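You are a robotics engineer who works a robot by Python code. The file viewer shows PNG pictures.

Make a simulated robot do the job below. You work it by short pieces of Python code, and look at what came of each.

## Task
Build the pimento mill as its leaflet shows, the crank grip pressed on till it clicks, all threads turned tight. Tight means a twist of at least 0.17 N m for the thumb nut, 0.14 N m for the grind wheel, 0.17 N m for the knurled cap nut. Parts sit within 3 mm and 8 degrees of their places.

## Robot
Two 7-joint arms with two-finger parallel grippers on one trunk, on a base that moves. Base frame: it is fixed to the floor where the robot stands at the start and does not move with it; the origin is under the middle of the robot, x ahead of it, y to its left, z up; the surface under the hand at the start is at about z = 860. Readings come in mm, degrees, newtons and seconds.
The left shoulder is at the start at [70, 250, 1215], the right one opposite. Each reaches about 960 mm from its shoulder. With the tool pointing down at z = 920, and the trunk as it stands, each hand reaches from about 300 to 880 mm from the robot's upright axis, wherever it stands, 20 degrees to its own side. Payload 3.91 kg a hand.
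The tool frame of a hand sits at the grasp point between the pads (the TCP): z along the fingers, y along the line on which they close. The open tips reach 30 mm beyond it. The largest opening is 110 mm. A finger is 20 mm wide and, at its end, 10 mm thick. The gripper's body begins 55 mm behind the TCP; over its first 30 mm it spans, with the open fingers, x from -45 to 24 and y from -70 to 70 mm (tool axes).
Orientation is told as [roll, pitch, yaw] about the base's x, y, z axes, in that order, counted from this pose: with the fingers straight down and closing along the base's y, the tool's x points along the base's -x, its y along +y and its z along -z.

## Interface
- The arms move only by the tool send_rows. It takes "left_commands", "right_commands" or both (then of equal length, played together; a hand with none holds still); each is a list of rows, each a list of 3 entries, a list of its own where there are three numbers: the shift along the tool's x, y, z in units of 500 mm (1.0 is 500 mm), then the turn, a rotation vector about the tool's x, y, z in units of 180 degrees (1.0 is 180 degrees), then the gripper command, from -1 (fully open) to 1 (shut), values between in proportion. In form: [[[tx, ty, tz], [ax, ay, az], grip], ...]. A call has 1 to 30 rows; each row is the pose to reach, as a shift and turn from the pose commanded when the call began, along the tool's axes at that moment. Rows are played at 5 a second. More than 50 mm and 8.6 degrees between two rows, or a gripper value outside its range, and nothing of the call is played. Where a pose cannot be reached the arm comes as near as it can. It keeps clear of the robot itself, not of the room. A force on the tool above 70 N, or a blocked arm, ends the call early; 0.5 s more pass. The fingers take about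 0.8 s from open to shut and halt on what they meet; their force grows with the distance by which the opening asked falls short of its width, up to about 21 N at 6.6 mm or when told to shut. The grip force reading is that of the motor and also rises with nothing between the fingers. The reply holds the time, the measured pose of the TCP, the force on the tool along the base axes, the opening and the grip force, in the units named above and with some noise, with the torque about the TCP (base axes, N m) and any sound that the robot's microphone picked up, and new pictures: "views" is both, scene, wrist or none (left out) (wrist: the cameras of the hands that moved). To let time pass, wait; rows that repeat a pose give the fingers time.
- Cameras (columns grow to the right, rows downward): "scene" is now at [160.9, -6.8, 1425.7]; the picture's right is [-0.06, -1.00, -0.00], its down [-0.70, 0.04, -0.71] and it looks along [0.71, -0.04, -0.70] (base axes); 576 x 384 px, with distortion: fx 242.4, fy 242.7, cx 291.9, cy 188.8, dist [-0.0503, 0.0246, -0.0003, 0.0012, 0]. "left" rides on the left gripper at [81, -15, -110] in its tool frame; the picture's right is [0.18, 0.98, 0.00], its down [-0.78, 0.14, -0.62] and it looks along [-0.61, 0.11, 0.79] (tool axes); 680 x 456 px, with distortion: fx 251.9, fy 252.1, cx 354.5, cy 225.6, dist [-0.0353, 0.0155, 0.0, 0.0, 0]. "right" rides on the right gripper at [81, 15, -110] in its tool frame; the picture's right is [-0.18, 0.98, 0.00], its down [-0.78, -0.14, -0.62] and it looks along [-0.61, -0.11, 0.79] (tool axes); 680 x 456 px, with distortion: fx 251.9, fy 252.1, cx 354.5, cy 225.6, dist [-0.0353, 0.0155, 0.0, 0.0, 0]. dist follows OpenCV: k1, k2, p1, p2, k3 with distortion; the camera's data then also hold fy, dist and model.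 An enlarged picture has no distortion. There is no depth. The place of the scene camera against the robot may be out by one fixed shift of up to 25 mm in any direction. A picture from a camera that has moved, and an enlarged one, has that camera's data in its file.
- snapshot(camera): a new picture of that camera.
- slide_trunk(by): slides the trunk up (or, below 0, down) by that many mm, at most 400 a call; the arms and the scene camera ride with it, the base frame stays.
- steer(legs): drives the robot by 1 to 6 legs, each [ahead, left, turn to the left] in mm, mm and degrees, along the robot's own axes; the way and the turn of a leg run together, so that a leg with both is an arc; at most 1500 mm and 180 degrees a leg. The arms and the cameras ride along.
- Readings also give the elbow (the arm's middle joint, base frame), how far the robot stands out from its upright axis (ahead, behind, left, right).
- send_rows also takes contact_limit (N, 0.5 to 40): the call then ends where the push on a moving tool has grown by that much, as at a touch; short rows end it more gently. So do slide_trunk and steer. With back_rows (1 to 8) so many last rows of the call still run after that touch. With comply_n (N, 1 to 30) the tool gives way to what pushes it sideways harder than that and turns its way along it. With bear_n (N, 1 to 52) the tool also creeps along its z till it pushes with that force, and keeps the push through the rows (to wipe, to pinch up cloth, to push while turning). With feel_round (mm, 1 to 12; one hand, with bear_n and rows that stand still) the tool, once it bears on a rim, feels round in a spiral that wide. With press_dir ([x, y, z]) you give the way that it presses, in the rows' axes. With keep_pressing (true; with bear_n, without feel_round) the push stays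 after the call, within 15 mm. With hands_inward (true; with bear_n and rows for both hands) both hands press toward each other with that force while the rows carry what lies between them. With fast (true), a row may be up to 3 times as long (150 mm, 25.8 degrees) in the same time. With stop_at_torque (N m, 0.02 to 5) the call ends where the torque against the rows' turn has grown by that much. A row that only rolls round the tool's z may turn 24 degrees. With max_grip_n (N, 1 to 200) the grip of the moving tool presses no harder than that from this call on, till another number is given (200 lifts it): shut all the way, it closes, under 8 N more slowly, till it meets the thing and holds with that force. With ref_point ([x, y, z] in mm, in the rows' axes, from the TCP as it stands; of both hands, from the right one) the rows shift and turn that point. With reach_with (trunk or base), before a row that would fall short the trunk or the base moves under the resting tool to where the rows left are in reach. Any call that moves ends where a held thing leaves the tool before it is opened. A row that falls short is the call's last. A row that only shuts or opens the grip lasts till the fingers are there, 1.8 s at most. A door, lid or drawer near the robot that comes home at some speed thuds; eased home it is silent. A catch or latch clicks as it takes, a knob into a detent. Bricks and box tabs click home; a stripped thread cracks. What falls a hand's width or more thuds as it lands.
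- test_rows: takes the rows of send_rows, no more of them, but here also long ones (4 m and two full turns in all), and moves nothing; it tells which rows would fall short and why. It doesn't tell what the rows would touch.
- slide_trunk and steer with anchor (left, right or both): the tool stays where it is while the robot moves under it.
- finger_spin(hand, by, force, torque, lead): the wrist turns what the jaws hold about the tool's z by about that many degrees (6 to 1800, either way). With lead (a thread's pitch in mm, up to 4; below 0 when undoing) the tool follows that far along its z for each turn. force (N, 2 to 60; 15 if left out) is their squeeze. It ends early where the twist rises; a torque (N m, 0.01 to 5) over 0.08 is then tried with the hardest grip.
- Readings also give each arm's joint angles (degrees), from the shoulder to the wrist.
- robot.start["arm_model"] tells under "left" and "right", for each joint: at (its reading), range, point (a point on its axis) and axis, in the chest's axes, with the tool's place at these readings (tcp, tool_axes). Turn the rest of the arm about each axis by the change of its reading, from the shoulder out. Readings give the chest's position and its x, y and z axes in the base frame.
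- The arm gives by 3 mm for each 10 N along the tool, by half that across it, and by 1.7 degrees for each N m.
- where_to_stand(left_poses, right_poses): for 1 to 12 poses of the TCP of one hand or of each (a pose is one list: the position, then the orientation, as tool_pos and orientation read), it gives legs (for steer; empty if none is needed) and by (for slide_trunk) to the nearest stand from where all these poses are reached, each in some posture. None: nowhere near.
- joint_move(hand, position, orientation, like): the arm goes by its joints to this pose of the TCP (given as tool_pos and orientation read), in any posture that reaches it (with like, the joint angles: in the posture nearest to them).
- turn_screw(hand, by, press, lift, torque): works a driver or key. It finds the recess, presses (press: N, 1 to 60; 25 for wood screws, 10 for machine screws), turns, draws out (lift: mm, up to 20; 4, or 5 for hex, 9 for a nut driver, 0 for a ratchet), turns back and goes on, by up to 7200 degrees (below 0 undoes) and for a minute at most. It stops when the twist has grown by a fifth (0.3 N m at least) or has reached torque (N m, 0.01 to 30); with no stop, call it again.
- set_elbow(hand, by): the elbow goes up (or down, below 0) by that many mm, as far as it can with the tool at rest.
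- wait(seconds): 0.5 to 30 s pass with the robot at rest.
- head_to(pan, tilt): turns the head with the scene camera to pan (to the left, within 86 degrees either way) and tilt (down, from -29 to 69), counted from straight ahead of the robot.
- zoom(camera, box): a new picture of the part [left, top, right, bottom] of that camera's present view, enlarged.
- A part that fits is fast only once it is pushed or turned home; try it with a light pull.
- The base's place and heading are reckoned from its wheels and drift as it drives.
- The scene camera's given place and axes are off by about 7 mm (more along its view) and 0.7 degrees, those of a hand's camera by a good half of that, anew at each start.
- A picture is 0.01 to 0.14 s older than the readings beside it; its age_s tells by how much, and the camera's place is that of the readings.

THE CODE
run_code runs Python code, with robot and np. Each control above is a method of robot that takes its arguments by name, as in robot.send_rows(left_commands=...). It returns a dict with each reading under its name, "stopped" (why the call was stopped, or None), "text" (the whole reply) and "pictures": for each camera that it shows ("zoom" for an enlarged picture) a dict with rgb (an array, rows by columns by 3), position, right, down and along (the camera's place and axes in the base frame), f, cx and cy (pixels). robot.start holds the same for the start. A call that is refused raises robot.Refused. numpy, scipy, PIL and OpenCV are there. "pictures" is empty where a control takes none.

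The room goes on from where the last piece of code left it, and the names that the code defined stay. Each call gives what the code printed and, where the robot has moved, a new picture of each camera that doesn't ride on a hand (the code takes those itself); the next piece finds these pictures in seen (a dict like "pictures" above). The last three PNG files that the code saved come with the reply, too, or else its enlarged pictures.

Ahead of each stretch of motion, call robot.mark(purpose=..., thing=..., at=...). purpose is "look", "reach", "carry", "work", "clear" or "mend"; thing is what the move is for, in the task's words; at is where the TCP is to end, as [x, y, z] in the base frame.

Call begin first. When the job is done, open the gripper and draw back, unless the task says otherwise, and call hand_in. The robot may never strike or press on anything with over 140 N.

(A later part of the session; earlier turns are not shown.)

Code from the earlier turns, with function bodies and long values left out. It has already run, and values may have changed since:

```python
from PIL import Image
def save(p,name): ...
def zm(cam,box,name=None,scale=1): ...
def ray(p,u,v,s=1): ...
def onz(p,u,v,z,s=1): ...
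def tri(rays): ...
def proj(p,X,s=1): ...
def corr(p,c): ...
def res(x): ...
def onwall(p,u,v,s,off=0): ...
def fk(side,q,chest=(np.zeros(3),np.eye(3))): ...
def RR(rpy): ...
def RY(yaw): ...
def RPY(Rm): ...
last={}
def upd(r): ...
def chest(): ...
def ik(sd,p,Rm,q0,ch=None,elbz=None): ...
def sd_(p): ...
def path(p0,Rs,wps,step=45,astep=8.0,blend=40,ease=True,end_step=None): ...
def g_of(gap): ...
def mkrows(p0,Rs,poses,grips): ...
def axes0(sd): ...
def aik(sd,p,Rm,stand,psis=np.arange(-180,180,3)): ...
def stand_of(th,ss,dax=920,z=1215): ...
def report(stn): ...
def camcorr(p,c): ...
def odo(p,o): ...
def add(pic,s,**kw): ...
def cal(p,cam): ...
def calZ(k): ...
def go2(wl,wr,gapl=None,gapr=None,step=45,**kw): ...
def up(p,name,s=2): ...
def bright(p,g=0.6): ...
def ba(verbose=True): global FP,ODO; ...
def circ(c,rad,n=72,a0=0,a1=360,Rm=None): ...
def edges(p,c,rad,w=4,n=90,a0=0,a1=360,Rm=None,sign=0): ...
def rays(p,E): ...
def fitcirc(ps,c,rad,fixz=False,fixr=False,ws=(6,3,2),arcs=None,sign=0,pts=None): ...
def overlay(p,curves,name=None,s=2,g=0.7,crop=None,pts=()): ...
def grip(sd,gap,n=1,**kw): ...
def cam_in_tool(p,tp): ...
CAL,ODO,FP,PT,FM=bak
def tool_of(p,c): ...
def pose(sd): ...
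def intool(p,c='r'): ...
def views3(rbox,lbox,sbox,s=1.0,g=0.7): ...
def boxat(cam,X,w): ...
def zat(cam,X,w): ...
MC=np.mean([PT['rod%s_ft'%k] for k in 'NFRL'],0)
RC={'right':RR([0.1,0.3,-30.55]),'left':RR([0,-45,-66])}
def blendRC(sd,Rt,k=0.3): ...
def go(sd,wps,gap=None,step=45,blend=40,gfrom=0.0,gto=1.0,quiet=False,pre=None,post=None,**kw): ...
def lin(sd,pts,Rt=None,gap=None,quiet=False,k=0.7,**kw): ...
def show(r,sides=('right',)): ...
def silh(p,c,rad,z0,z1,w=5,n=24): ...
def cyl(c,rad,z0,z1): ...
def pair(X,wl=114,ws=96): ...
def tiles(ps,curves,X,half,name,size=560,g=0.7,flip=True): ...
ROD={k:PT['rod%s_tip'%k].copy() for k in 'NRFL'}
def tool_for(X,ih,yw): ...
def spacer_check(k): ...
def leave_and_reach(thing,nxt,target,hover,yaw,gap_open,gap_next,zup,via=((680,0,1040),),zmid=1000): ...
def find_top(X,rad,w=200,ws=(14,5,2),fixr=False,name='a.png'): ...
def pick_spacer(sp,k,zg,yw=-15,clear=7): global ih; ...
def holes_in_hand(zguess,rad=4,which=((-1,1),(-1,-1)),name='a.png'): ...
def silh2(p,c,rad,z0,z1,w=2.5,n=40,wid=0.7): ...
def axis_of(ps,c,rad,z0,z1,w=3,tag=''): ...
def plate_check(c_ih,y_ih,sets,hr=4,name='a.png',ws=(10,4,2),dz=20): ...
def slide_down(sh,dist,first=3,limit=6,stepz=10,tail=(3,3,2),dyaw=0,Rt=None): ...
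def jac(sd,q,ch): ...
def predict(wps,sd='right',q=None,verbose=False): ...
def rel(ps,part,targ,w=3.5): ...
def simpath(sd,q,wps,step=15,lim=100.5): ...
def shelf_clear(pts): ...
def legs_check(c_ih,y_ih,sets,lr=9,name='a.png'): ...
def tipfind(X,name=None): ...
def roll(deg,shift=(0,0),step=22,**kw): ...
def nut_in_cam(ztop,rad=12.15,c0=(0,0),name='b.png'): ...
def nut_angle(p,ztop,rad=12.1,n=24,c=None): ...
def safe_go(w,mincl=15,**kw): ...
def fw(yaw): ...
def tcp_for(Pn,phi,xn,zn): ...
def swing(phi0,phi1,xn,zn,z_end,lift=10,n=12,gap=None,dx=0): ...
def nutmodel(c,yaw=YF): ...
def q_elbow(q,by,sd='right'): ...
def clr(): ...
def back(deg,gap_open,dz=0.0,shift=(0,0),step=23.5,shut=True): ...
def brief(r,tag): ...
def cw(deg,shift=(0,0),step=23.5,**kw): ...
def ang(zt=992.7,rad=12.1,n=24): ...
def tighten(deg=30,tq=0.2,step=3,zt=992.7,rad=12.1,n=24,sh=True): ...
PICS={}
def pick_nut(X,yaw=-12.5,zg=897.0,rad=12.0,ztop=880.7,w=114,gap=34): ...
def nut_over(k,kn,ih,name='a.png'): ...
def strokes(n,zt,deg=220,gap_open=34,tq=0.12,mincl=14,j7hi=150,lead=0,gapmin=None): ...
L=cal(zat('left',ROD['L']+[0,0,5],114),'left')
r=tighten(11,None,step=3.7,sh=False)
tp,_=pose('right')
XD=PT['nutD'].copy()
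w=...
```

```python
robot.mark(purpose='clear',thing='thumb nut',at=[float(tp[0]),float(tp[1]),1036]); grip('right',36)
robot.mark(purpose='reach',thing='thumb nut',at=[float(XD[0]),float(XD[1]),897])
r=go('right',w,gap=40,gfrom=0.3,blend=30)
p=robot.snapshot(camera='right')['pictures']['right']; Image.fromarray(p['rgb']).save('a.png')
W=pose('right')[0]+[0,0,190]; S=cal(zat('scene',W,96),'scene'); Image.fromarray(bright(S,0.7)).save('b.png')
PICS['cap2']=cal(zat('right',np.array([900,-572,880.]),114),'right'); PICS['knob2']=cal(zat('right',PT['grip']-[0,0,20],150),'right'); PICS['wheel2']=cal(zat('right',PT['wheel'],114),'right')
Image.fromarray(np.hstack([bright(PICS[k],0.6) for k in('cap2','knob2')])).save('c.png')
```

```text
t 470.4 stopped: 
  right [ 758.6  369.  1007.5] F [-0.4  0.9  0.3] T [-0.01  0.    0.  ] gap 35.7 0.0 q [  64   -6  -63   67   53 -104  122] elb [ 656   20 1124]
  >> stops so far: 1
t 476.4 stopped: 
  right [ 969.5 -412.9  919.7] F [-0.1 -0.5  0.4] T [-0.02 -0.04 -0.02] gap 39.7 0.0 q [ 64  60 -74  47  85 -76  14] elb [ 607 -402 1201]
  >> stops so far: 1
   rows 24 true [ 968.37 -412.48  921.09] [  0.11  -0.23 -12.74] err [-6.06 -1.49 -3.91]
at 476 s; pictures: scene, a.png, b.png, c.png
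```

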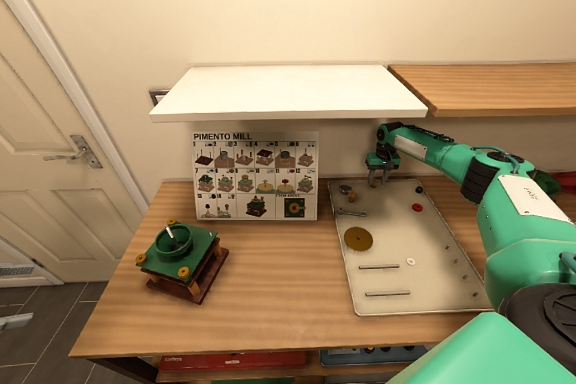

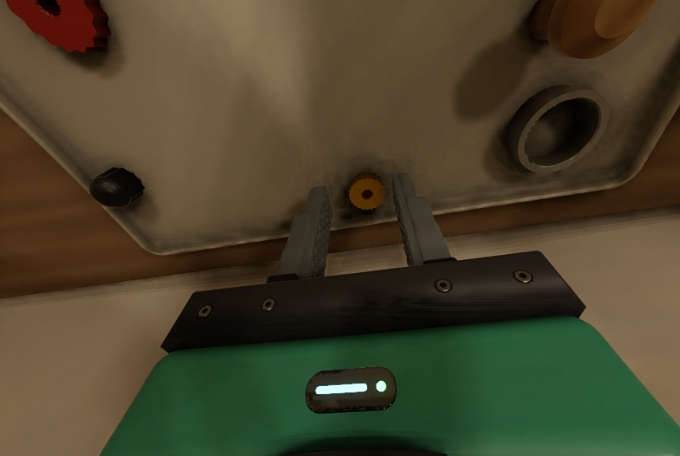

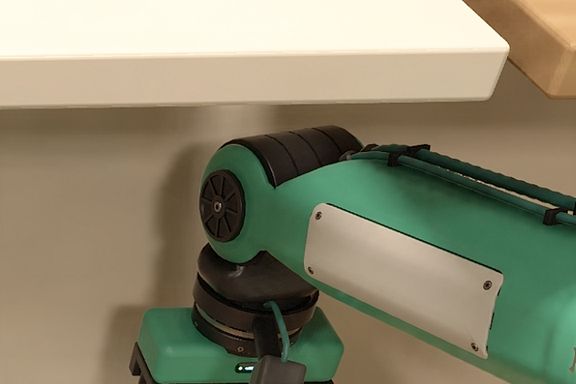

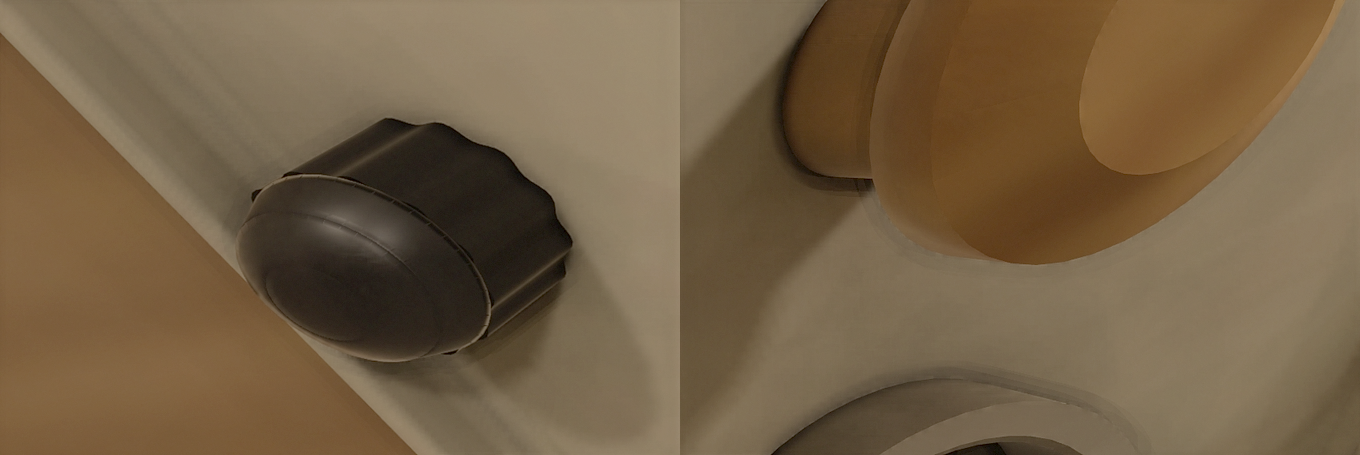

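```python
P=cal(p,'right'); ds=[sd_(onz(P,u,v,862))[1] for u,v in((20,294),(140,275),(480,231),(660,208))]; print('wall d',ds)
if 55-46-max(ds)>8:
    f,g,r=pick_nut(XD); NHI=g[0].copy()
tp,_=pose('right')
for yw in (60,105,150):
    HR=ROD['R']+[0,0,31.2+13]+6*fw(yw)
    w=[((tp[0],tp[1],935),None),((930,-395,955),None),((770,-200,950),RY(-12.5+(yw+12.5)*0.25)),((725,20,975),RY(-12.5+(yw+12.5)*0.6)),((760,125,1028),RY(-12.5+(yw+12.5)*0.9)),(HR,RY(yw))]
    print(yw); q1,cl=predict(w)
    predict([(ROD['R']+[0,0,24],RY(yw))]+[(ROD['R']+[0,0,24],RY(y)) for y in (40,-60,40,140)],q=q1)
```

```text
wall d [np.float64(-10.937696777626343), np.float64(-7.305910546984933), np.float64(-9.786514279258654), np.float64(-11.528163347635427)]
nut (array([ 976.43, -410.68,  880.7 ]), np.float64(12.17692092204128), 0.17, 87)
t 478.8 stopped: 
  right [ 976.1 -411.2  895.4] F [-0.1  0.6  0.3] T [0.   0.02 0.  ] gap 24.1 20.8 q [ 62  56 -73  42  85 -74  12] elb [ 619 -386 1190]
  >> stops so far: 1
   rows 9 true [ 977.09 -411.78  897.72] [  0.04   0.05 -12.81] err [ 0.66 -1.1   0.72]
in hand (array([  0.52,   0.09, -17.02]), np.float64(12.107559651815116), 0.162, 86) z by pose -17.017574402087575
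60
end q [ 76.  21. -80.  86.  76. -94.  19.] elbow [ 715. -154. 1203.] min shelf clearance 33 at [ 933. -393.  952.] elbow there [ 573. -439. 1221.] min elbow z 1179
end q [ 78.  22. -86.  87.  79. -89. -60.] elbow [ 718. -160. 1215.] min shelf clearance 27 at [ 802.  200. 1011.] elbow there [ 718. -160. 1215.] min elbow z 1149
105
end q [ 77.  21. -82.  87.  78. -92. -25.] elbow [ 717. -155. 1210.] min shelf clearance 31 at [ 800.  206. 1031.] elbow there [ 717. -155. 1210.] min elbow z 1183
end q [ 77.  22. -85.  87.  78. -89. -60.] elbow [ 717. -160. 1211.] min shelf clearance 30 at [ 802.  200. 1011.] elbow there [ 717. -160. 1211.] min elbow z 1142
150
end q [ 78.  22. -84.  88.  79. -91. -69.] elbow [ 718. -159. 1218.] min shelf clearance 25 at [ 790.  190. 1031.] elbow there [ 717. -174. 1216.] min elbow z 1186
end q [ 77.  22. -85.  87.  78. -89. -60.] elbow [ 717. -160. 1211.] min shelf clearance 30 at [ 800.  201. 1018.] elbow there [ 717. -160. 1211.] min elbow z 1142
at 479 s; pictures: scene, a.png
```

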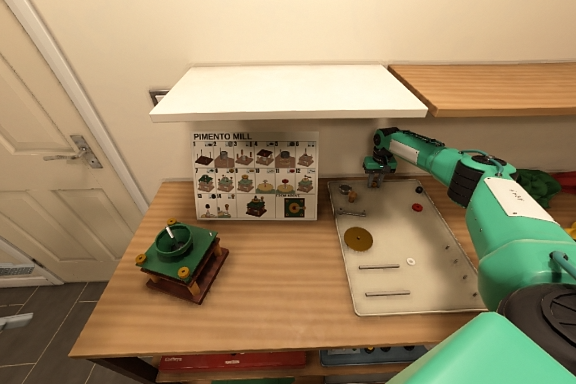

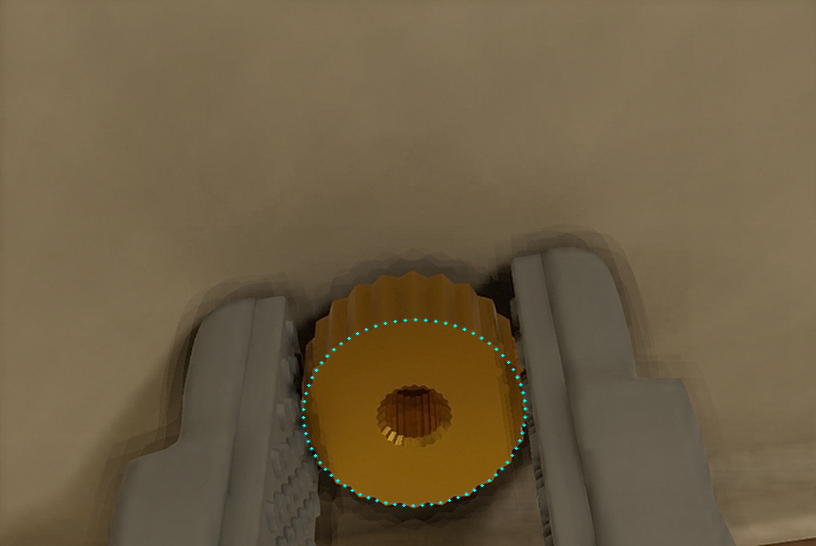

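```python
HR=ROD['R']+[0,0,32+15]+6*fw(150)
w=[((tp[0],tp[1],935),None),((930,-395,955),None),((770,-200,950),RY(28)),((725,20,978),RY(85)),((760,125,1030),RY(134)),(HR,RY(150))]
_,cl=predict(w); ps=path(tp,RC['right'],w,step=32,blend=30); print(len(ps))
if cl>15:
    robot.mark(purpose='carry',thing='thumb nut',at=[float(v) for v in HR])
    r=go('right',w,step=32,blend=30)
    if not r['stopped']: print(clr()); sh=nut_over('R','F',NHI)
```

```text
end q [ 78.  22. -84.  88.  79. -91. -69.] elbow [ 719. -159. 1219.] min shelf clearance 24 at [ 790.  190. 1033.] elbow there [ 717. -174. 1217.] min elbow z 1187
29
t 485.7 stopped: 
  right [ 796.8  203.7 1035. ] F [ 0.3  0.6 -0.1] T [ 0.03 -0.02  0.  ] gap 24.1 21.0 q [ 79  22 -84  89  79 -91 -68] elb [ 719 -164 1224]
  >> stops so far: 1
   rows 29 true [ 798.38  204.92 1037.29] [ -0.09   0.16 149.6 ] err [1.63 1.83 3.11]
21.02190658875699
tip (array([803.74, 200.04, 987.19]), np.float64(1.9889622086083405), 0.017, 90) neighbour (array([866.89, 306.24, 992.7 ]), np.float64(12.098850434733693), 0.202, 89)
scale 1.002399314635585 tip [803.6  200.15 986.81] nut bottom [ 798.05  205.15 1005.28] in hand (array([  0.5 ,   0.02, -17.02]), np.float64(12.156208182132286), 0.202, 88)
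left need -1.24 (q 1.5 1.4) hand says 3.09 unscaled 3.18 lat [0.92 0.4  0.  ]
shift [  5.55  -5.   -18.47]
at 486 s; pictures: scene, a.png
```

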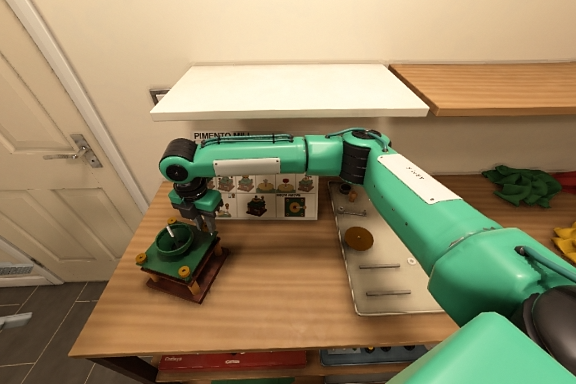

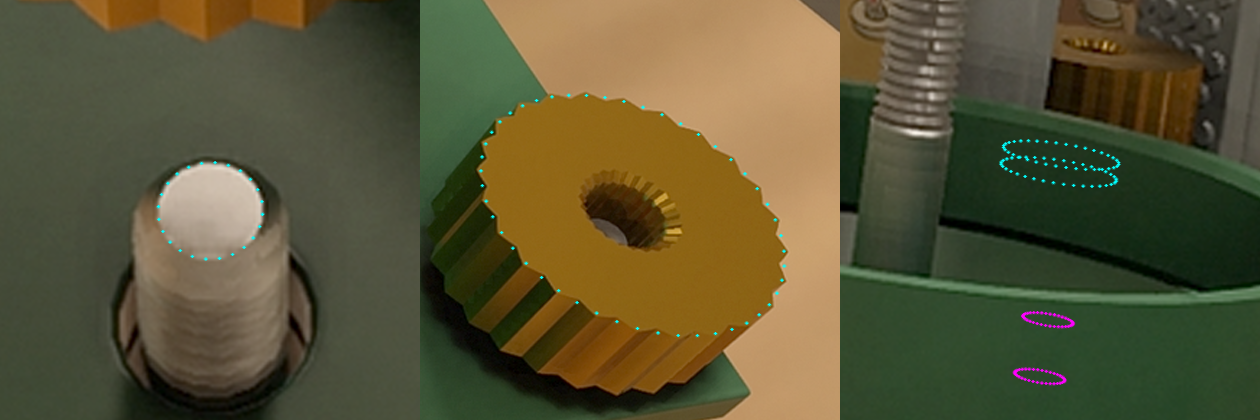

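```python
robot.mark(purpose='carry',thing='thumb nut',at=[803.6,200.1,1013])
r=slide_down(sh,24,first=4,limit=4,stepz=5,tail=(2,2,2),Rt=RY(150))
S=cal(zat('scene',ROD['R']+[0,0,5],96),'scene'); tiles([S],[],ROD['R']+[0,0,5],40,'a.png')
p=zm('right',[300,130,420,230],'b.png')
```

```text
t 488.0 stopped: stopped in row 8 (right hand): the force on the tool changed by as much as was asked; the commanded pose now l
  right [ 804.4  199.2 1010.1] F [-2.3 -1.4  0.1] T [-0.02  0.06  0.04] gap 24.1 21.2 q [ 78  22 -86  87  79 -89 -70] elb [ 715 -164 1214]
  >> stops so far: 1
   true [ 802.93  200.33 1013.  ] [  0.25  -0.33 150.15]
   went 24.292688057498594
at 488 s; pictures: scene, a.png, b.png
```

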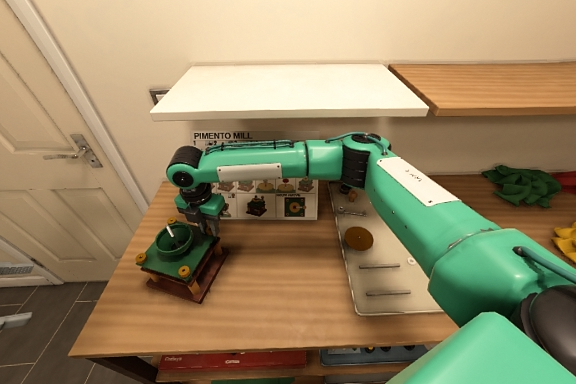

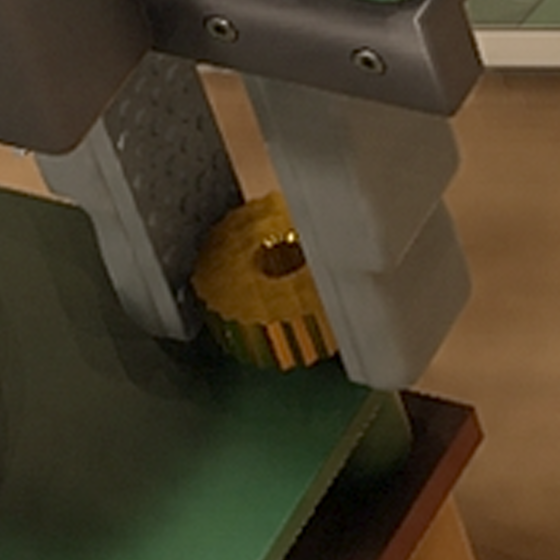

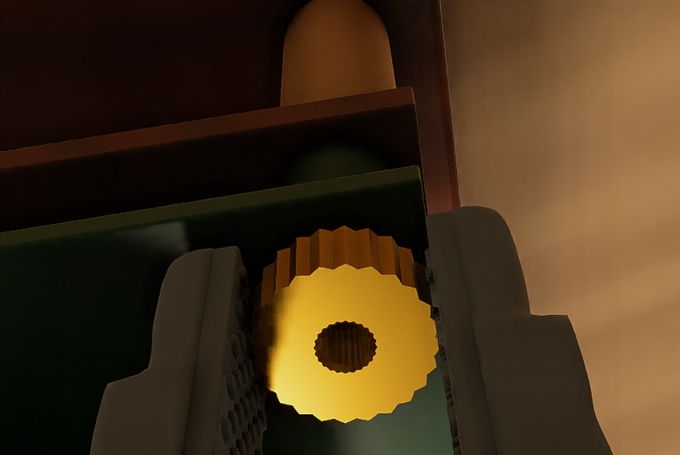

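```python
robot.mark(purpose='work',thing='thumb nut',at=[803,200,1010])
F=np.array(last['right_ft_force'])
r=cw(218,shift=0.15*F[:2],step=22,bear_n=3,stop_at_torque=0.15,ref_point=[-0.5,0,0]); brief(r,'first')
if not r['stopped']:
    r=strokes(2,1010.2,mincl=18)
print(nut_in_cam(994.5,name='a.png'))
```

```text
first t 490.7  F [-1.1  0.7  2.7] Tz -0.04 gap 24.1 j7 142 j6 -105 elb z 1112 clr 57 [ 801.31  198.05 1013.23] [ -0.15   0.22 -67.72]
back t 494.2  F [-0.3 -1.1  0.4] Tz 0.0 gap 24.1 j7 -64 j6 -91 elb z 1197 clr 43 [ 802.48  199.37 1010.08] [ -0.14  -0.1  144.1 ]
cw   t 496.8  F [ 1.8 -1.6 -0.3] Tz 0.0 gap 24.1 j7 150 j6 -106 elb z 1112 clr 61 [ 802.16  198.32 1010.42] [  0.12  -0.25 -76.49]
back t 500.5  F [ 0.8 -1.7 -0.6] Tz 0.05 gap 23.3 j7 -65 j6 -91 elb z 1198 clr 43 [ 803.06  199.57 1010.52] [ -0.21  -0.47 144.23]
cw   t 502.9  F [-1.6  3.1  0.1] Tz 0.02 gap 23.3 j7 150 j6 -105 elb z 1112 clr 59 [ 802.09  198.28 1009.29] [ -0.05   0.23 -75.97]
(array([801.92, 198.73, 994.5 ]), np.float64(12.07546187664285), 0.194, 84)
at 503 s; pictures: scene, a.png
```

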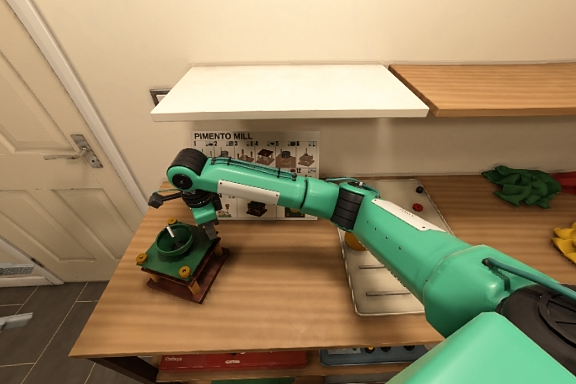

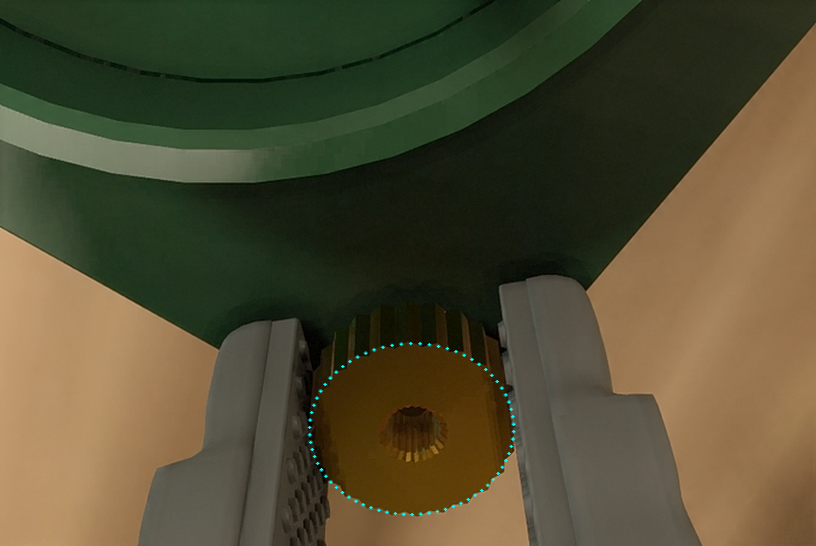

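```python
r=strokes(5,1010.2,mincl=18)
print(nut_in_cam(992.7,name='a.png'))
```

```text
back t 506.4  F [-0.4  0.   0.9] Tz 0.03 gap 23.7 j7 -64 j6 -91 elb z 1202 clr 39 [ 804.17  200.32 1011.26] [ -0.06  -0.17 144.22]
cw   t 509.0  F [ 1.3 -2.8  0.4] Tz -0.02 gap 23.7 j7 150 j6 -105 elb z 1118 clr 59 [ 802.85  199.61 1010.34] [  0.17  -0.13 -76.12]
back t 512.5  F [0.2 0.8 0.6] Tz 0.02 gap 23.7 j7 -65 j6 -91 elb z 1200 clr 40 [ 803.39  199.74 1011.49] [ -0.06  -0.13 144.54]
cw   t 515.1  F [ 0.9 -1.6  0. ] Tz -0.05 gap 23.7 j7 150 j6 -105 elb z 1114 clr 59 [ 803.14  198.37 1010.64] [ -0.05   0.05 -75.78]
back t 518.7  F [-0.2 -1.5  1.7] Tz 0.06 gap 23.4 j7 -65 j6 -91 elb z 1202 clr 38 [ 802.7   200.19 1010.49] [  0.07   0.21 144.31]
cw   t 521.1  F [-1.6  3.2  0.1] Tz 0.05 gap 23.4 j7 150 j6 -104 elb z 1117 clr 58 [ 803.18  200.03 1009.97] [ -0.14   0.12 -76.03]
back t 524.7  F [ 1.4  1.8 -0.5] Tz 0.01 gap 24.0 j7 -65 j6 -90 elb z 1202 clr 37 [ 803.41  200.81 1011.81] [ -0.16   0.02 144.76]
cw   t 526.8 stopped in row 9 (right hand): the torque grew by the amount F [-2.4 -0.9 -0.8] Tz -0.18 gap 23.9 j7 86 j6 -99 elb z 1150 clr 58 [ 804.58  199.92 1011.63] [-0.23  0.02 -9.34]
(array([804.33, 199.97, 992.7 ]), np.float64(12.14846296167631), 0.177, 82)
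at 527 s; pictures: scene, a.png
```

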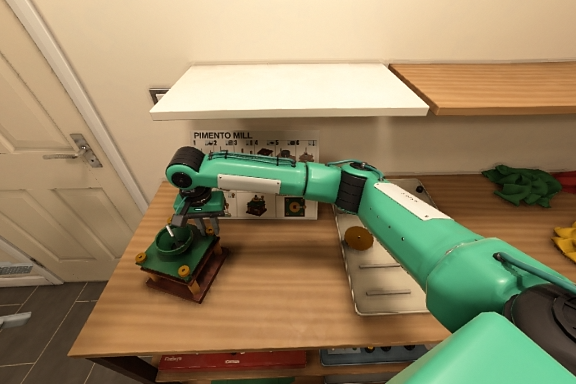

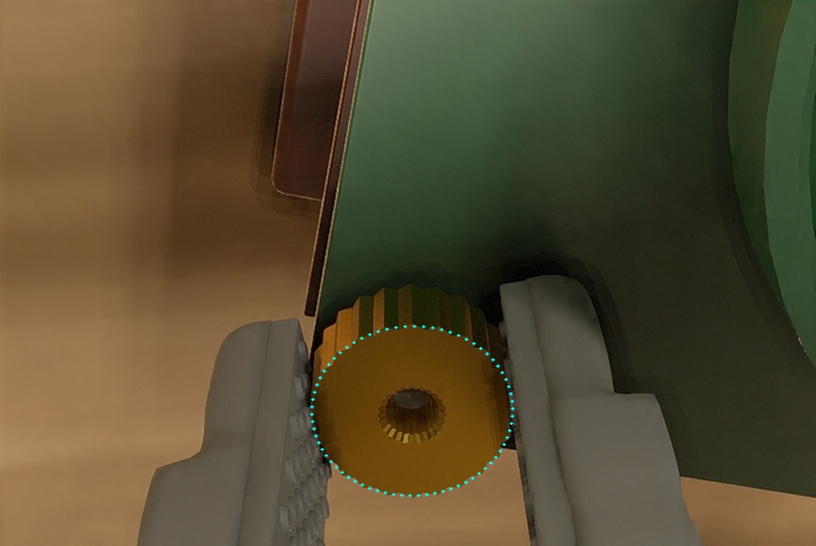

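```python
r=tighten(44,None,step=4); print(r['right_ft_torque'])
Image.fromarray(zm('right',[300,120,420,230])['rgb']).save('a.png')
```

```text
tight t 529.4  F [-2.4 -1.4  0. ] Tz 0.16 gap 24.0 j7 128 j6 -103 elb z 1128 clr 57 [ 804.43  198.4  1011.38] [ -0.3    0.07 -52.61]
   T0 -0.18 hand turned 43.3 knurl [-3.84  0.11] [-6.31  0.11] moved (mod 15) 2.5
[-0.06, 0.07, 0.16]
at 529 s; pictures: scene, a.png
```

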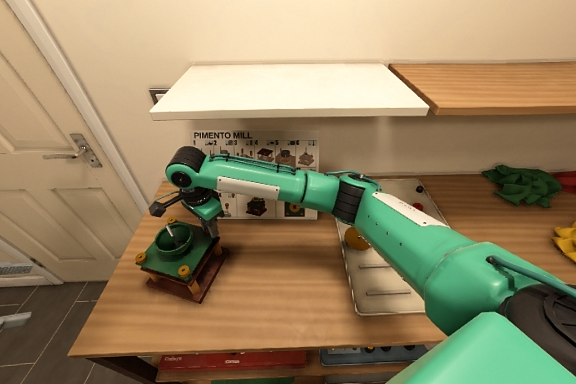

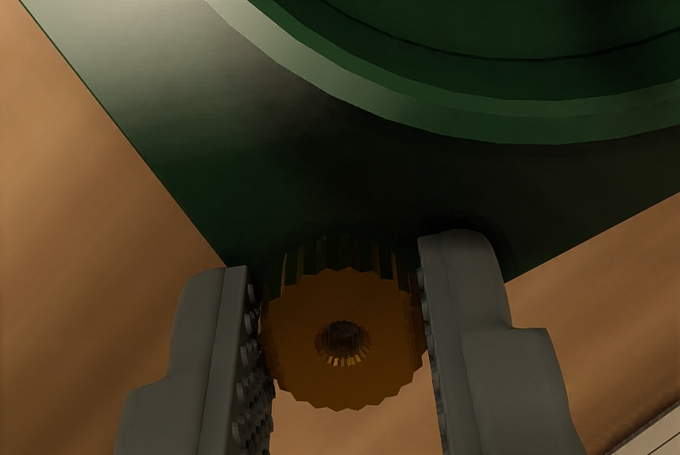

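```python
r=tighten(30,0.07,step=4.3); print(r['right_ft_torque'])
Image.fromarray(zm('right',[300,120,420,230])['rgb']).save('a.png')
```

```text
tight t 531.2 stopped in row 7 (right hand): the torque grew by the amount F [-0.1 -0.6  0.7] Tz -0.04 gap 23.7 j7 152 j6 -105 elb z 1116 clr 58 [ 803.08  198.88 1011.49] [ -0.16  -0.18 -77.34]
   T0 0.16 hand turned 24.7 knurl [-6.11  0.11] [-6.68  0.11] moved (mod 15) 0.6
[0.01, 0.11, -0.04]
at 531 s; pictures: scene, a.png
```

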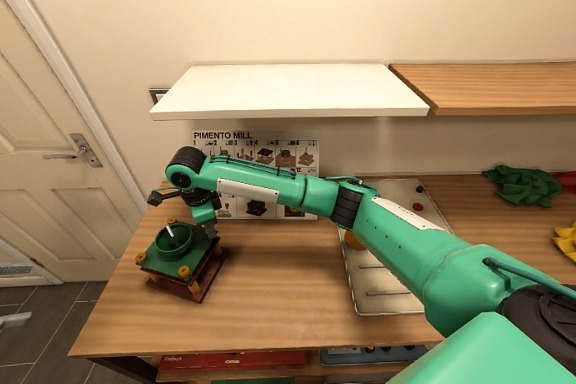

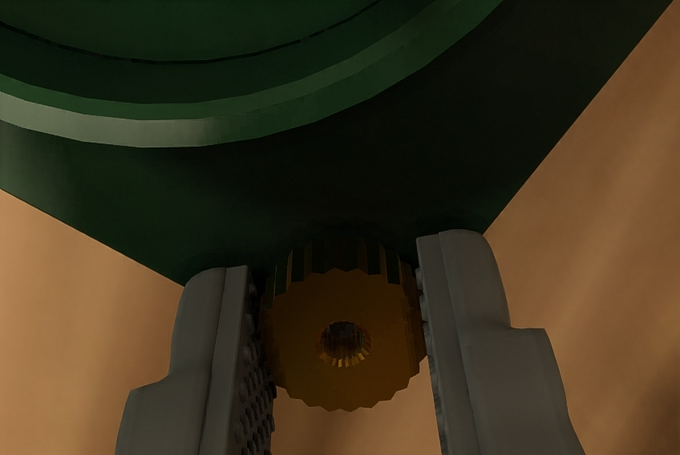

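```python
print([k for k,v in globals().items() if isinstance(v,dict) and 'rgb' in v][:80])
import glob,os
print(sorted(glob.glob('*.png'),key=os.path.getmtime)[:60])
S=cal(zat('scene',PT['lid'],96),'scene'); Image.fromarray(bright(S,0.7)).save('a.png')
p=robot.snapshot(camera='left')['pictures']['left']; Image.fromarray(p['rgb']).save('b.png')
```

```text
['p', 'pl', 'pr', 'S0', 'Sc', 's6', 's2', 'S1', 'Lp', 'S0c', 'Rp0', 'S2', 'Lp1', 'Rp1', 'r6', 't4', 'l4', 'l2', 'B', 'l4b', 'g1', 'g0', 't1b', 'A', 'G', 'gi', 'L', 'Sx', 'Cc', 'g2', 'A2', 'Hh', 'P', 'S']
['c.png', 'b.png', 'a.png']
at 531 s; pictures: a.png, b.png
```

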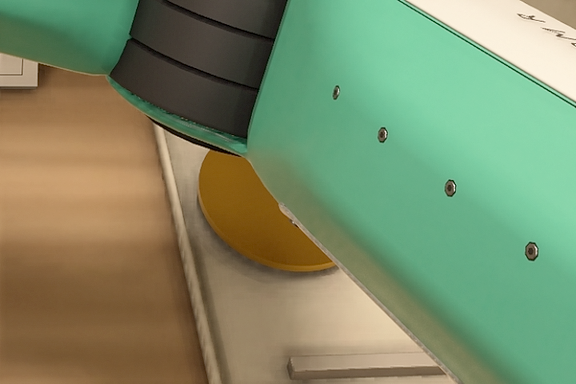

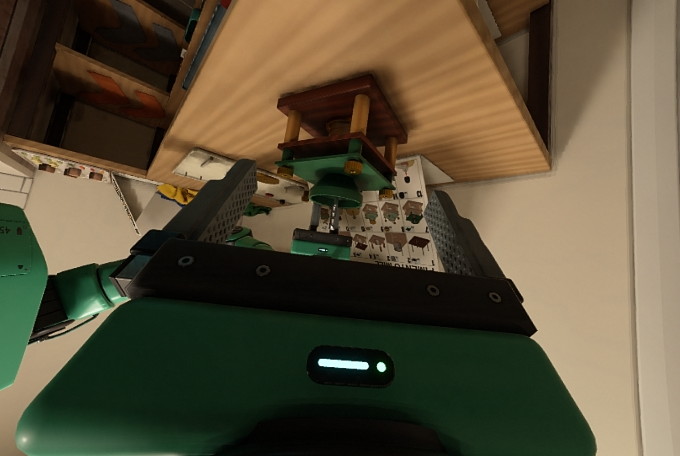

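```python
tp,_=pose('right'); XL=PT['lid'].copy()
w=[((tp[0],tp[1],1034),None),((785,110,1025),RY(-60)),((755,-150,975),RY(-20)),((XL[0],XL[1],955),RY(-12.5)),((XL[0],XL[1],935),None)]
q,cl=predict(w)
if cl>15:
    robot.mark(purpose='clear',thing='thumb nut',at=[float(tp[0]),float(tp[1]),1034]); grip('right',36)
    robot.mark(purpose='reach',thing='brass lid',at=[float(XL[0]),float(XL[1]),898])
    r=go('right',w,gap=104,gfrom=0.3,gto=0.9,blend=30)
    p=robot.snapshot(camera='right')['pictures']['right']; Image.fromarray(p['rgb']).save('a.png')
    A=cal(zat('right',XL,200),'right'); Image.fromarray(bright(A,0.7)).save('b.png')
    ims=[zm('scene',b)['rgb'] for b in([230,160,326,224],[186,160,282,224])]; Image.fromarray(np.hstack(ims)).save('c.png')
```

```text
end q [ 53.  79. -74. 111.  76. -73.  60.] elbow [ 503. -485. 1239.] min shelf clearance 40 at [ 802.  192. 1033.] elbow there [ 703. -160. 1163.] min elbow z 1146
t 531.8 stopped: 
  right [ 803.   199.3 1007.9] F [0.  0.1 0.3] T [ 0.01 -0.01  0.01] gap 35.6 0.1 q [  61   18  -62   88   61 -105  151] elb [ 687 -145 1114]
  >> stops so far: 1
t 535.4 stopped: 
  right [ 757. -236.  930.] F [-0.2  0.  -0.1] T [0.01 0.01 0.03] gap 103.7 0.1 q [ 44  78 -64 111  75 -74  60] elb [ 499 -485 1228]
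  >> stops so far: 1
   rows 13 true [ 756.97 -236.19  933.38] [  0.32   0.03 -12.22] err [ 4.01  0.15 -1.62]
at 535 s; pictures: scene, a.png, b.png, c.png
```

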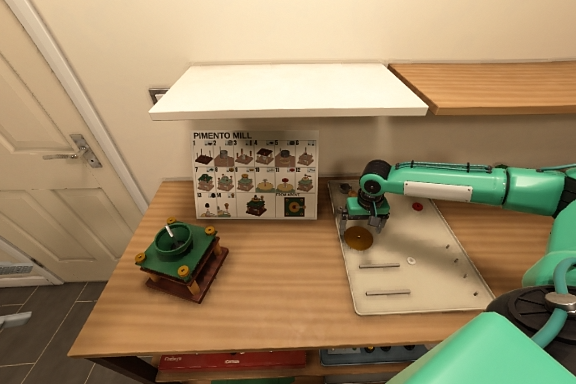

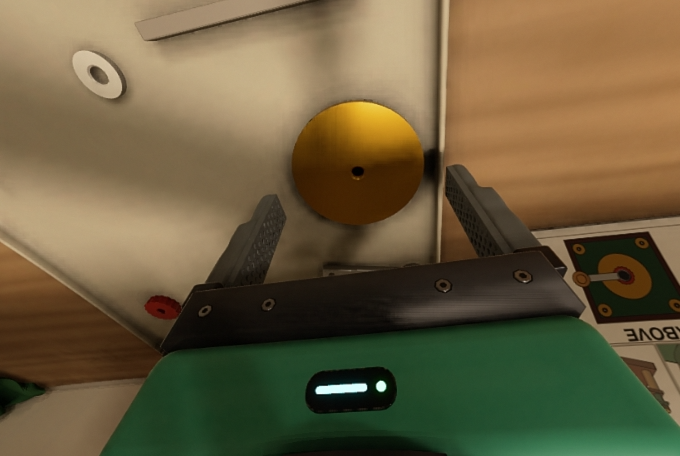

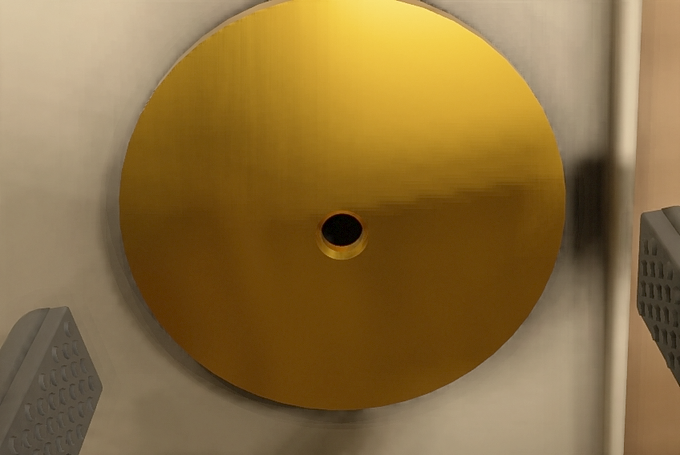

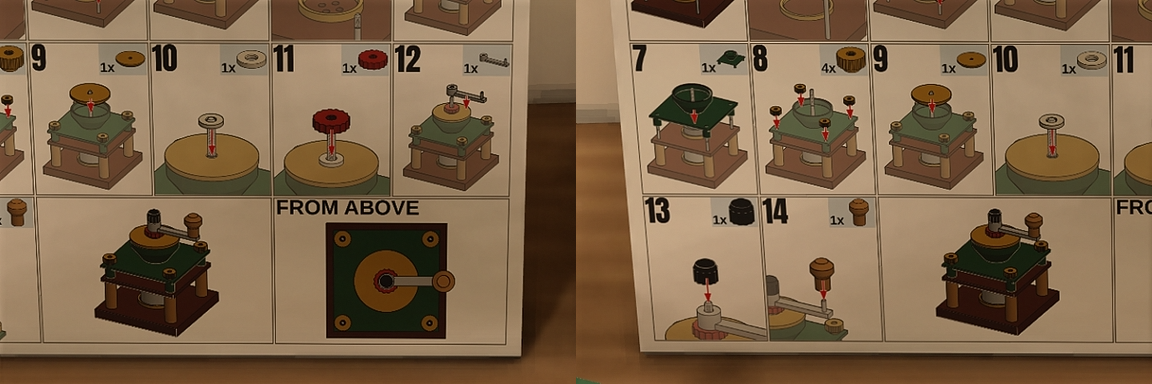

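```python
S=cal(zat('scene',XL,96),'scene'); A=cal(zat('right',XL,220),'right')
f=fitcirc([A],XL,43,fixz=True,ws=(20,8,4,3)); print('lid',f)
fh=fitcirc([A],f[0],5.2,fixz=True,ws=(8,4,3)); print('hole',fh)
Lz=cal(zat('left',XL,114),'left')
cv_=[circ(*f[:2]),circ(f[0]-[0,0,4],f[1]),circ(*fh[:2],n=24)]
tiles([A,S],cv_,f[0],62,'a.png',size=700)
tiles([Lz],cv_,f[0],70,'b.png',size=700)
P=cal(p,'right')
for u,v in((437,100),(447,100),(437,200),(445,200)): X=onz(P,u,v,870); print(X,(X-f[0])@np.array([0.216,0.976,0]))
```

```text
lid (array([ 754.16, -236.51,  877.81]), np.float64(46.34771212789099), 0.064, 89)
hole (array([ 754.62, -236.79,  877.81]), np.float64(5.221449239419265), 0.121, 81)
[ 730.71 -173.14  870.  ] 56.78896318407979
[ 733.08 -167.3   870.  ] 63.00014362374136
[ 804.33 -187.96  870.  ] 58.218106277566534
[ 806.8  -181.98  870.  ] 64.59427381092533
at 535 s; pictures: a.png, b.png
```

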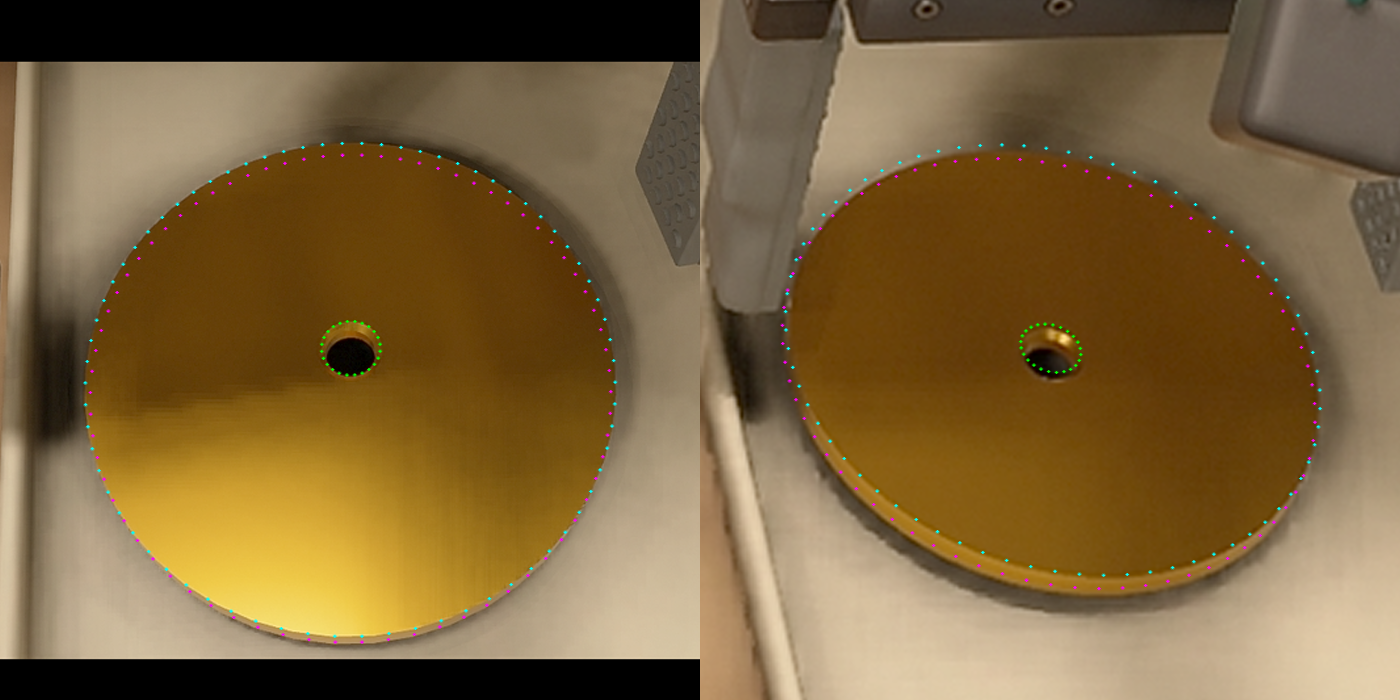

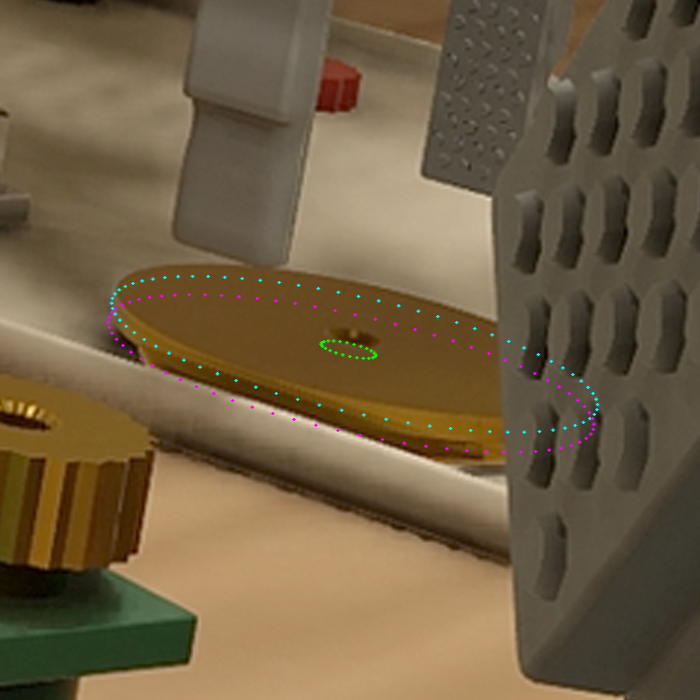

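```python
c=f[0].copy()
r=go('right',[((c[0],c[1],916),RY(60)),((c[0],c[1],898),None)],step=12,blend=4,post=(None,5))
gi=intool(zm('right',[200,20,520,240])); tp,_=pose('right')
g=fitcirc([gi],[0,0,877.8-tp[2]],46.3,fixz=True,ws=(20,8,4,3)); gh=fitcirc([gi],g[0],5.2,fixz=True,ws=(8,4,3)); print('in hand',g,gh)
overlay(gi,[circ(*g[:2]),circ(*gh[:2],n=24)],'a.png',s=1.3)
Lz=cal(zat('left',XL,114),'left'); tiles([Lz],[],c,70,'b.png',size=600)
```

```text
t 539.6 stopped: 
  right [ 752.6 -237.   893.6] F [0.2 0.2 0.4] T [-0.04 -0.02 -0.01] gap 90.0 21.1 q [ 45  77 -70 109  73 -70 -12] elb [ 507 -480 1213]
  >> stops so far: 1
   rows 18 true [ 753.03 -236.65  895.74] [ 0.09  0.02 60.17] err [-1.14 -0.14 -2.26]
in hand (array([ -0.1 ,   0.04, -17.94]), np.float64(45.58316004749232), 0.083, 60) (array([ -1.63,   0.33, -17.94]), np.float64(3.512164564043075), 0.172, 90)
at 540 s; pictures: scene, a.png, b.png
```

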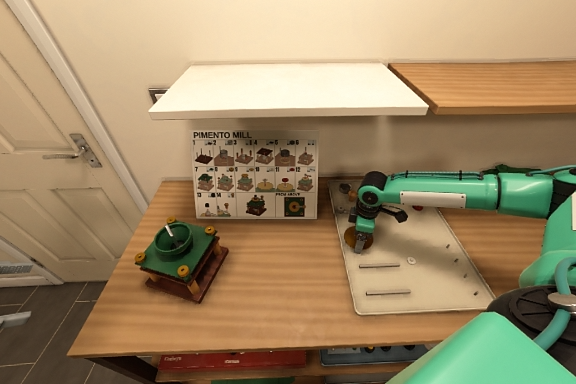

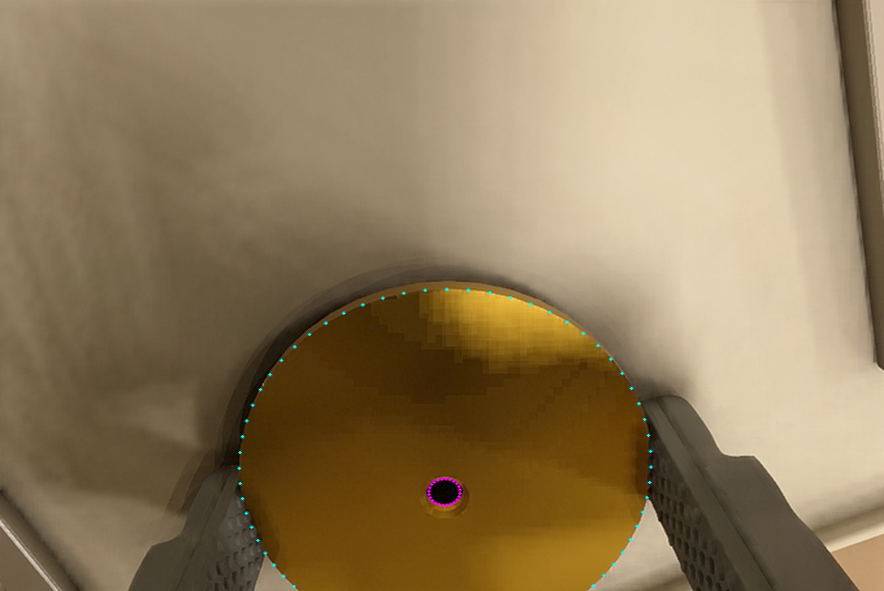

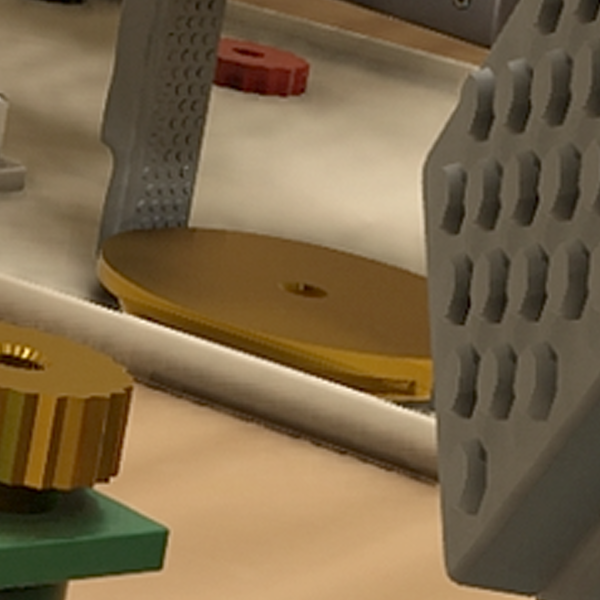

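```python
tp,_=pose('right'); MC3=np.array([MC[0],MC[1],0.])
# shaft tip from the fixed pair before the hand hides it
ps=pair(MC3+[0,0,1050]); SH0=axis_of(ps,MC3[:2],4,1026,1062) if False else None
HV=MC3+[0,0,1064.5+12+10+18]-10*fw(60)
w=[((tp[0],tp[1],930),None),((725,-100,965),None),((690,70,1020),None),((695,175,1090),None),((740,240,1106),None),(HV,None)]
_,cl=predict(w); P_=path(tp,RC['right'],w,step=30,blend=30); print(len(P_),[ (int(np.linalg.norm(p_[:2]-MC[:2])),int(p_[2])) for p_,_ in P_])
```

```text
end q [ 82.  11. -78.  82.  80. -99.  24.] elbow [ 719.  -86. 1238.] min shelf clearance 20 at [ 736.  233. 1104.] elbow there [ 721. -132. 1229.] min elbow z 1144
23 [(522, 910), (512, 931), (486, 939), (459, 946), (432, 953), (405, 960), (379, 968), (353, 976), (328, 985), (303, 994), (278, 1003), (254, 1012), (231, 1022), (208, 1037), (186, 1053), (165, 1069), (143, 1084), (118, 1093), (90, 1099), (61, 1104), (32, 1105), (17, 1104), (9, 1104)]
at 540 s; pictures: 1215_zoom.png, 1217_zoom.png
```

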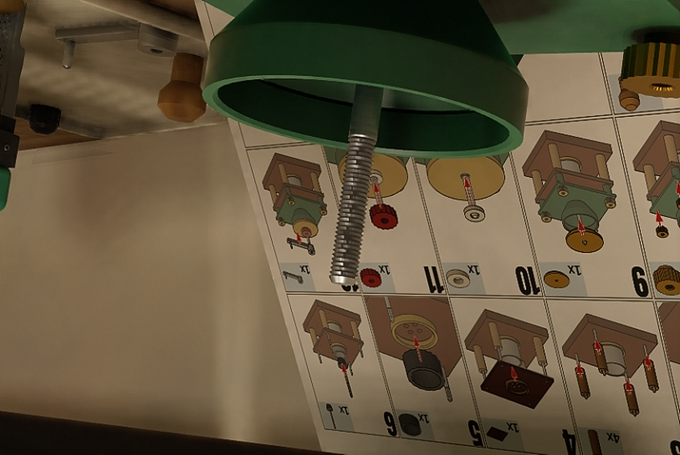

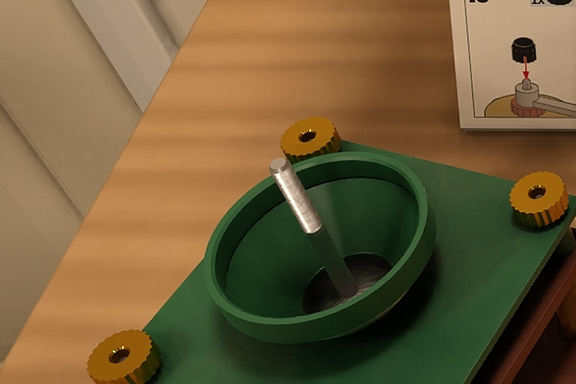

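```python
print('bowl',axis_of(ps,MC,45,1010,1017,w=5)); print('shaft top',axis_of(ps,MC,4,1050,1062,w=5)); print('shaft low',axis_of(ps,MC,4,1024,1036,w=5))
robot.mark(purpose='carry',thing='brass lid',at=[float(v) for v in HV])
r=go('right',w,step=30,blend=30); print(clr())
if not r['stopped']:
    tp,tR=pose('right'); ps2=pair(MC3+[0,0,1070])
    cv_=[circ(tp-[0,0,17.9],45),circ(tp-[0,0,21.9],45),cyl(MC,4,1024,1062)]
    tiles(ps2,cv_,MC3+[0,0,1065],60,'a.png',size=700)
    A=cal(zm('right',[240,100,480,260]),'right'); overlay(A,[circ(MC3+[0,0,1064.5],3,n=16)],'b.png',s=1.4)
```

```text
off 1.18 q 8.8
    off -1.15 q 5.4
bowl [782.04 284.5 ]
    off 1.69 q 5.4
    off -0.92 q 7.6
shaft top [782.4  284.92]
    off 1.66 q 2.7
    off -0.88 q 5.2
shaft low [782.36 284.95]
t 544.9 stopped: 
  right [ 772.5  277.4 1102.6] F [ 0.5  0.1 -2. ] T [ 0.   -0.05  0.  ] gap 90.0 20.8 q [ 82  12 -78  84  81 -99  25] elb [ 720  -90 1238]
  >> stops so far: 1
   rows 23 true [ 773.19  275.52 1106.06] [-0.07 -0.17 60.17] err [-2.29 -0.85  1.56]
22.870520224153907
at 545 s; pictures: scene, a.png, b.png
```

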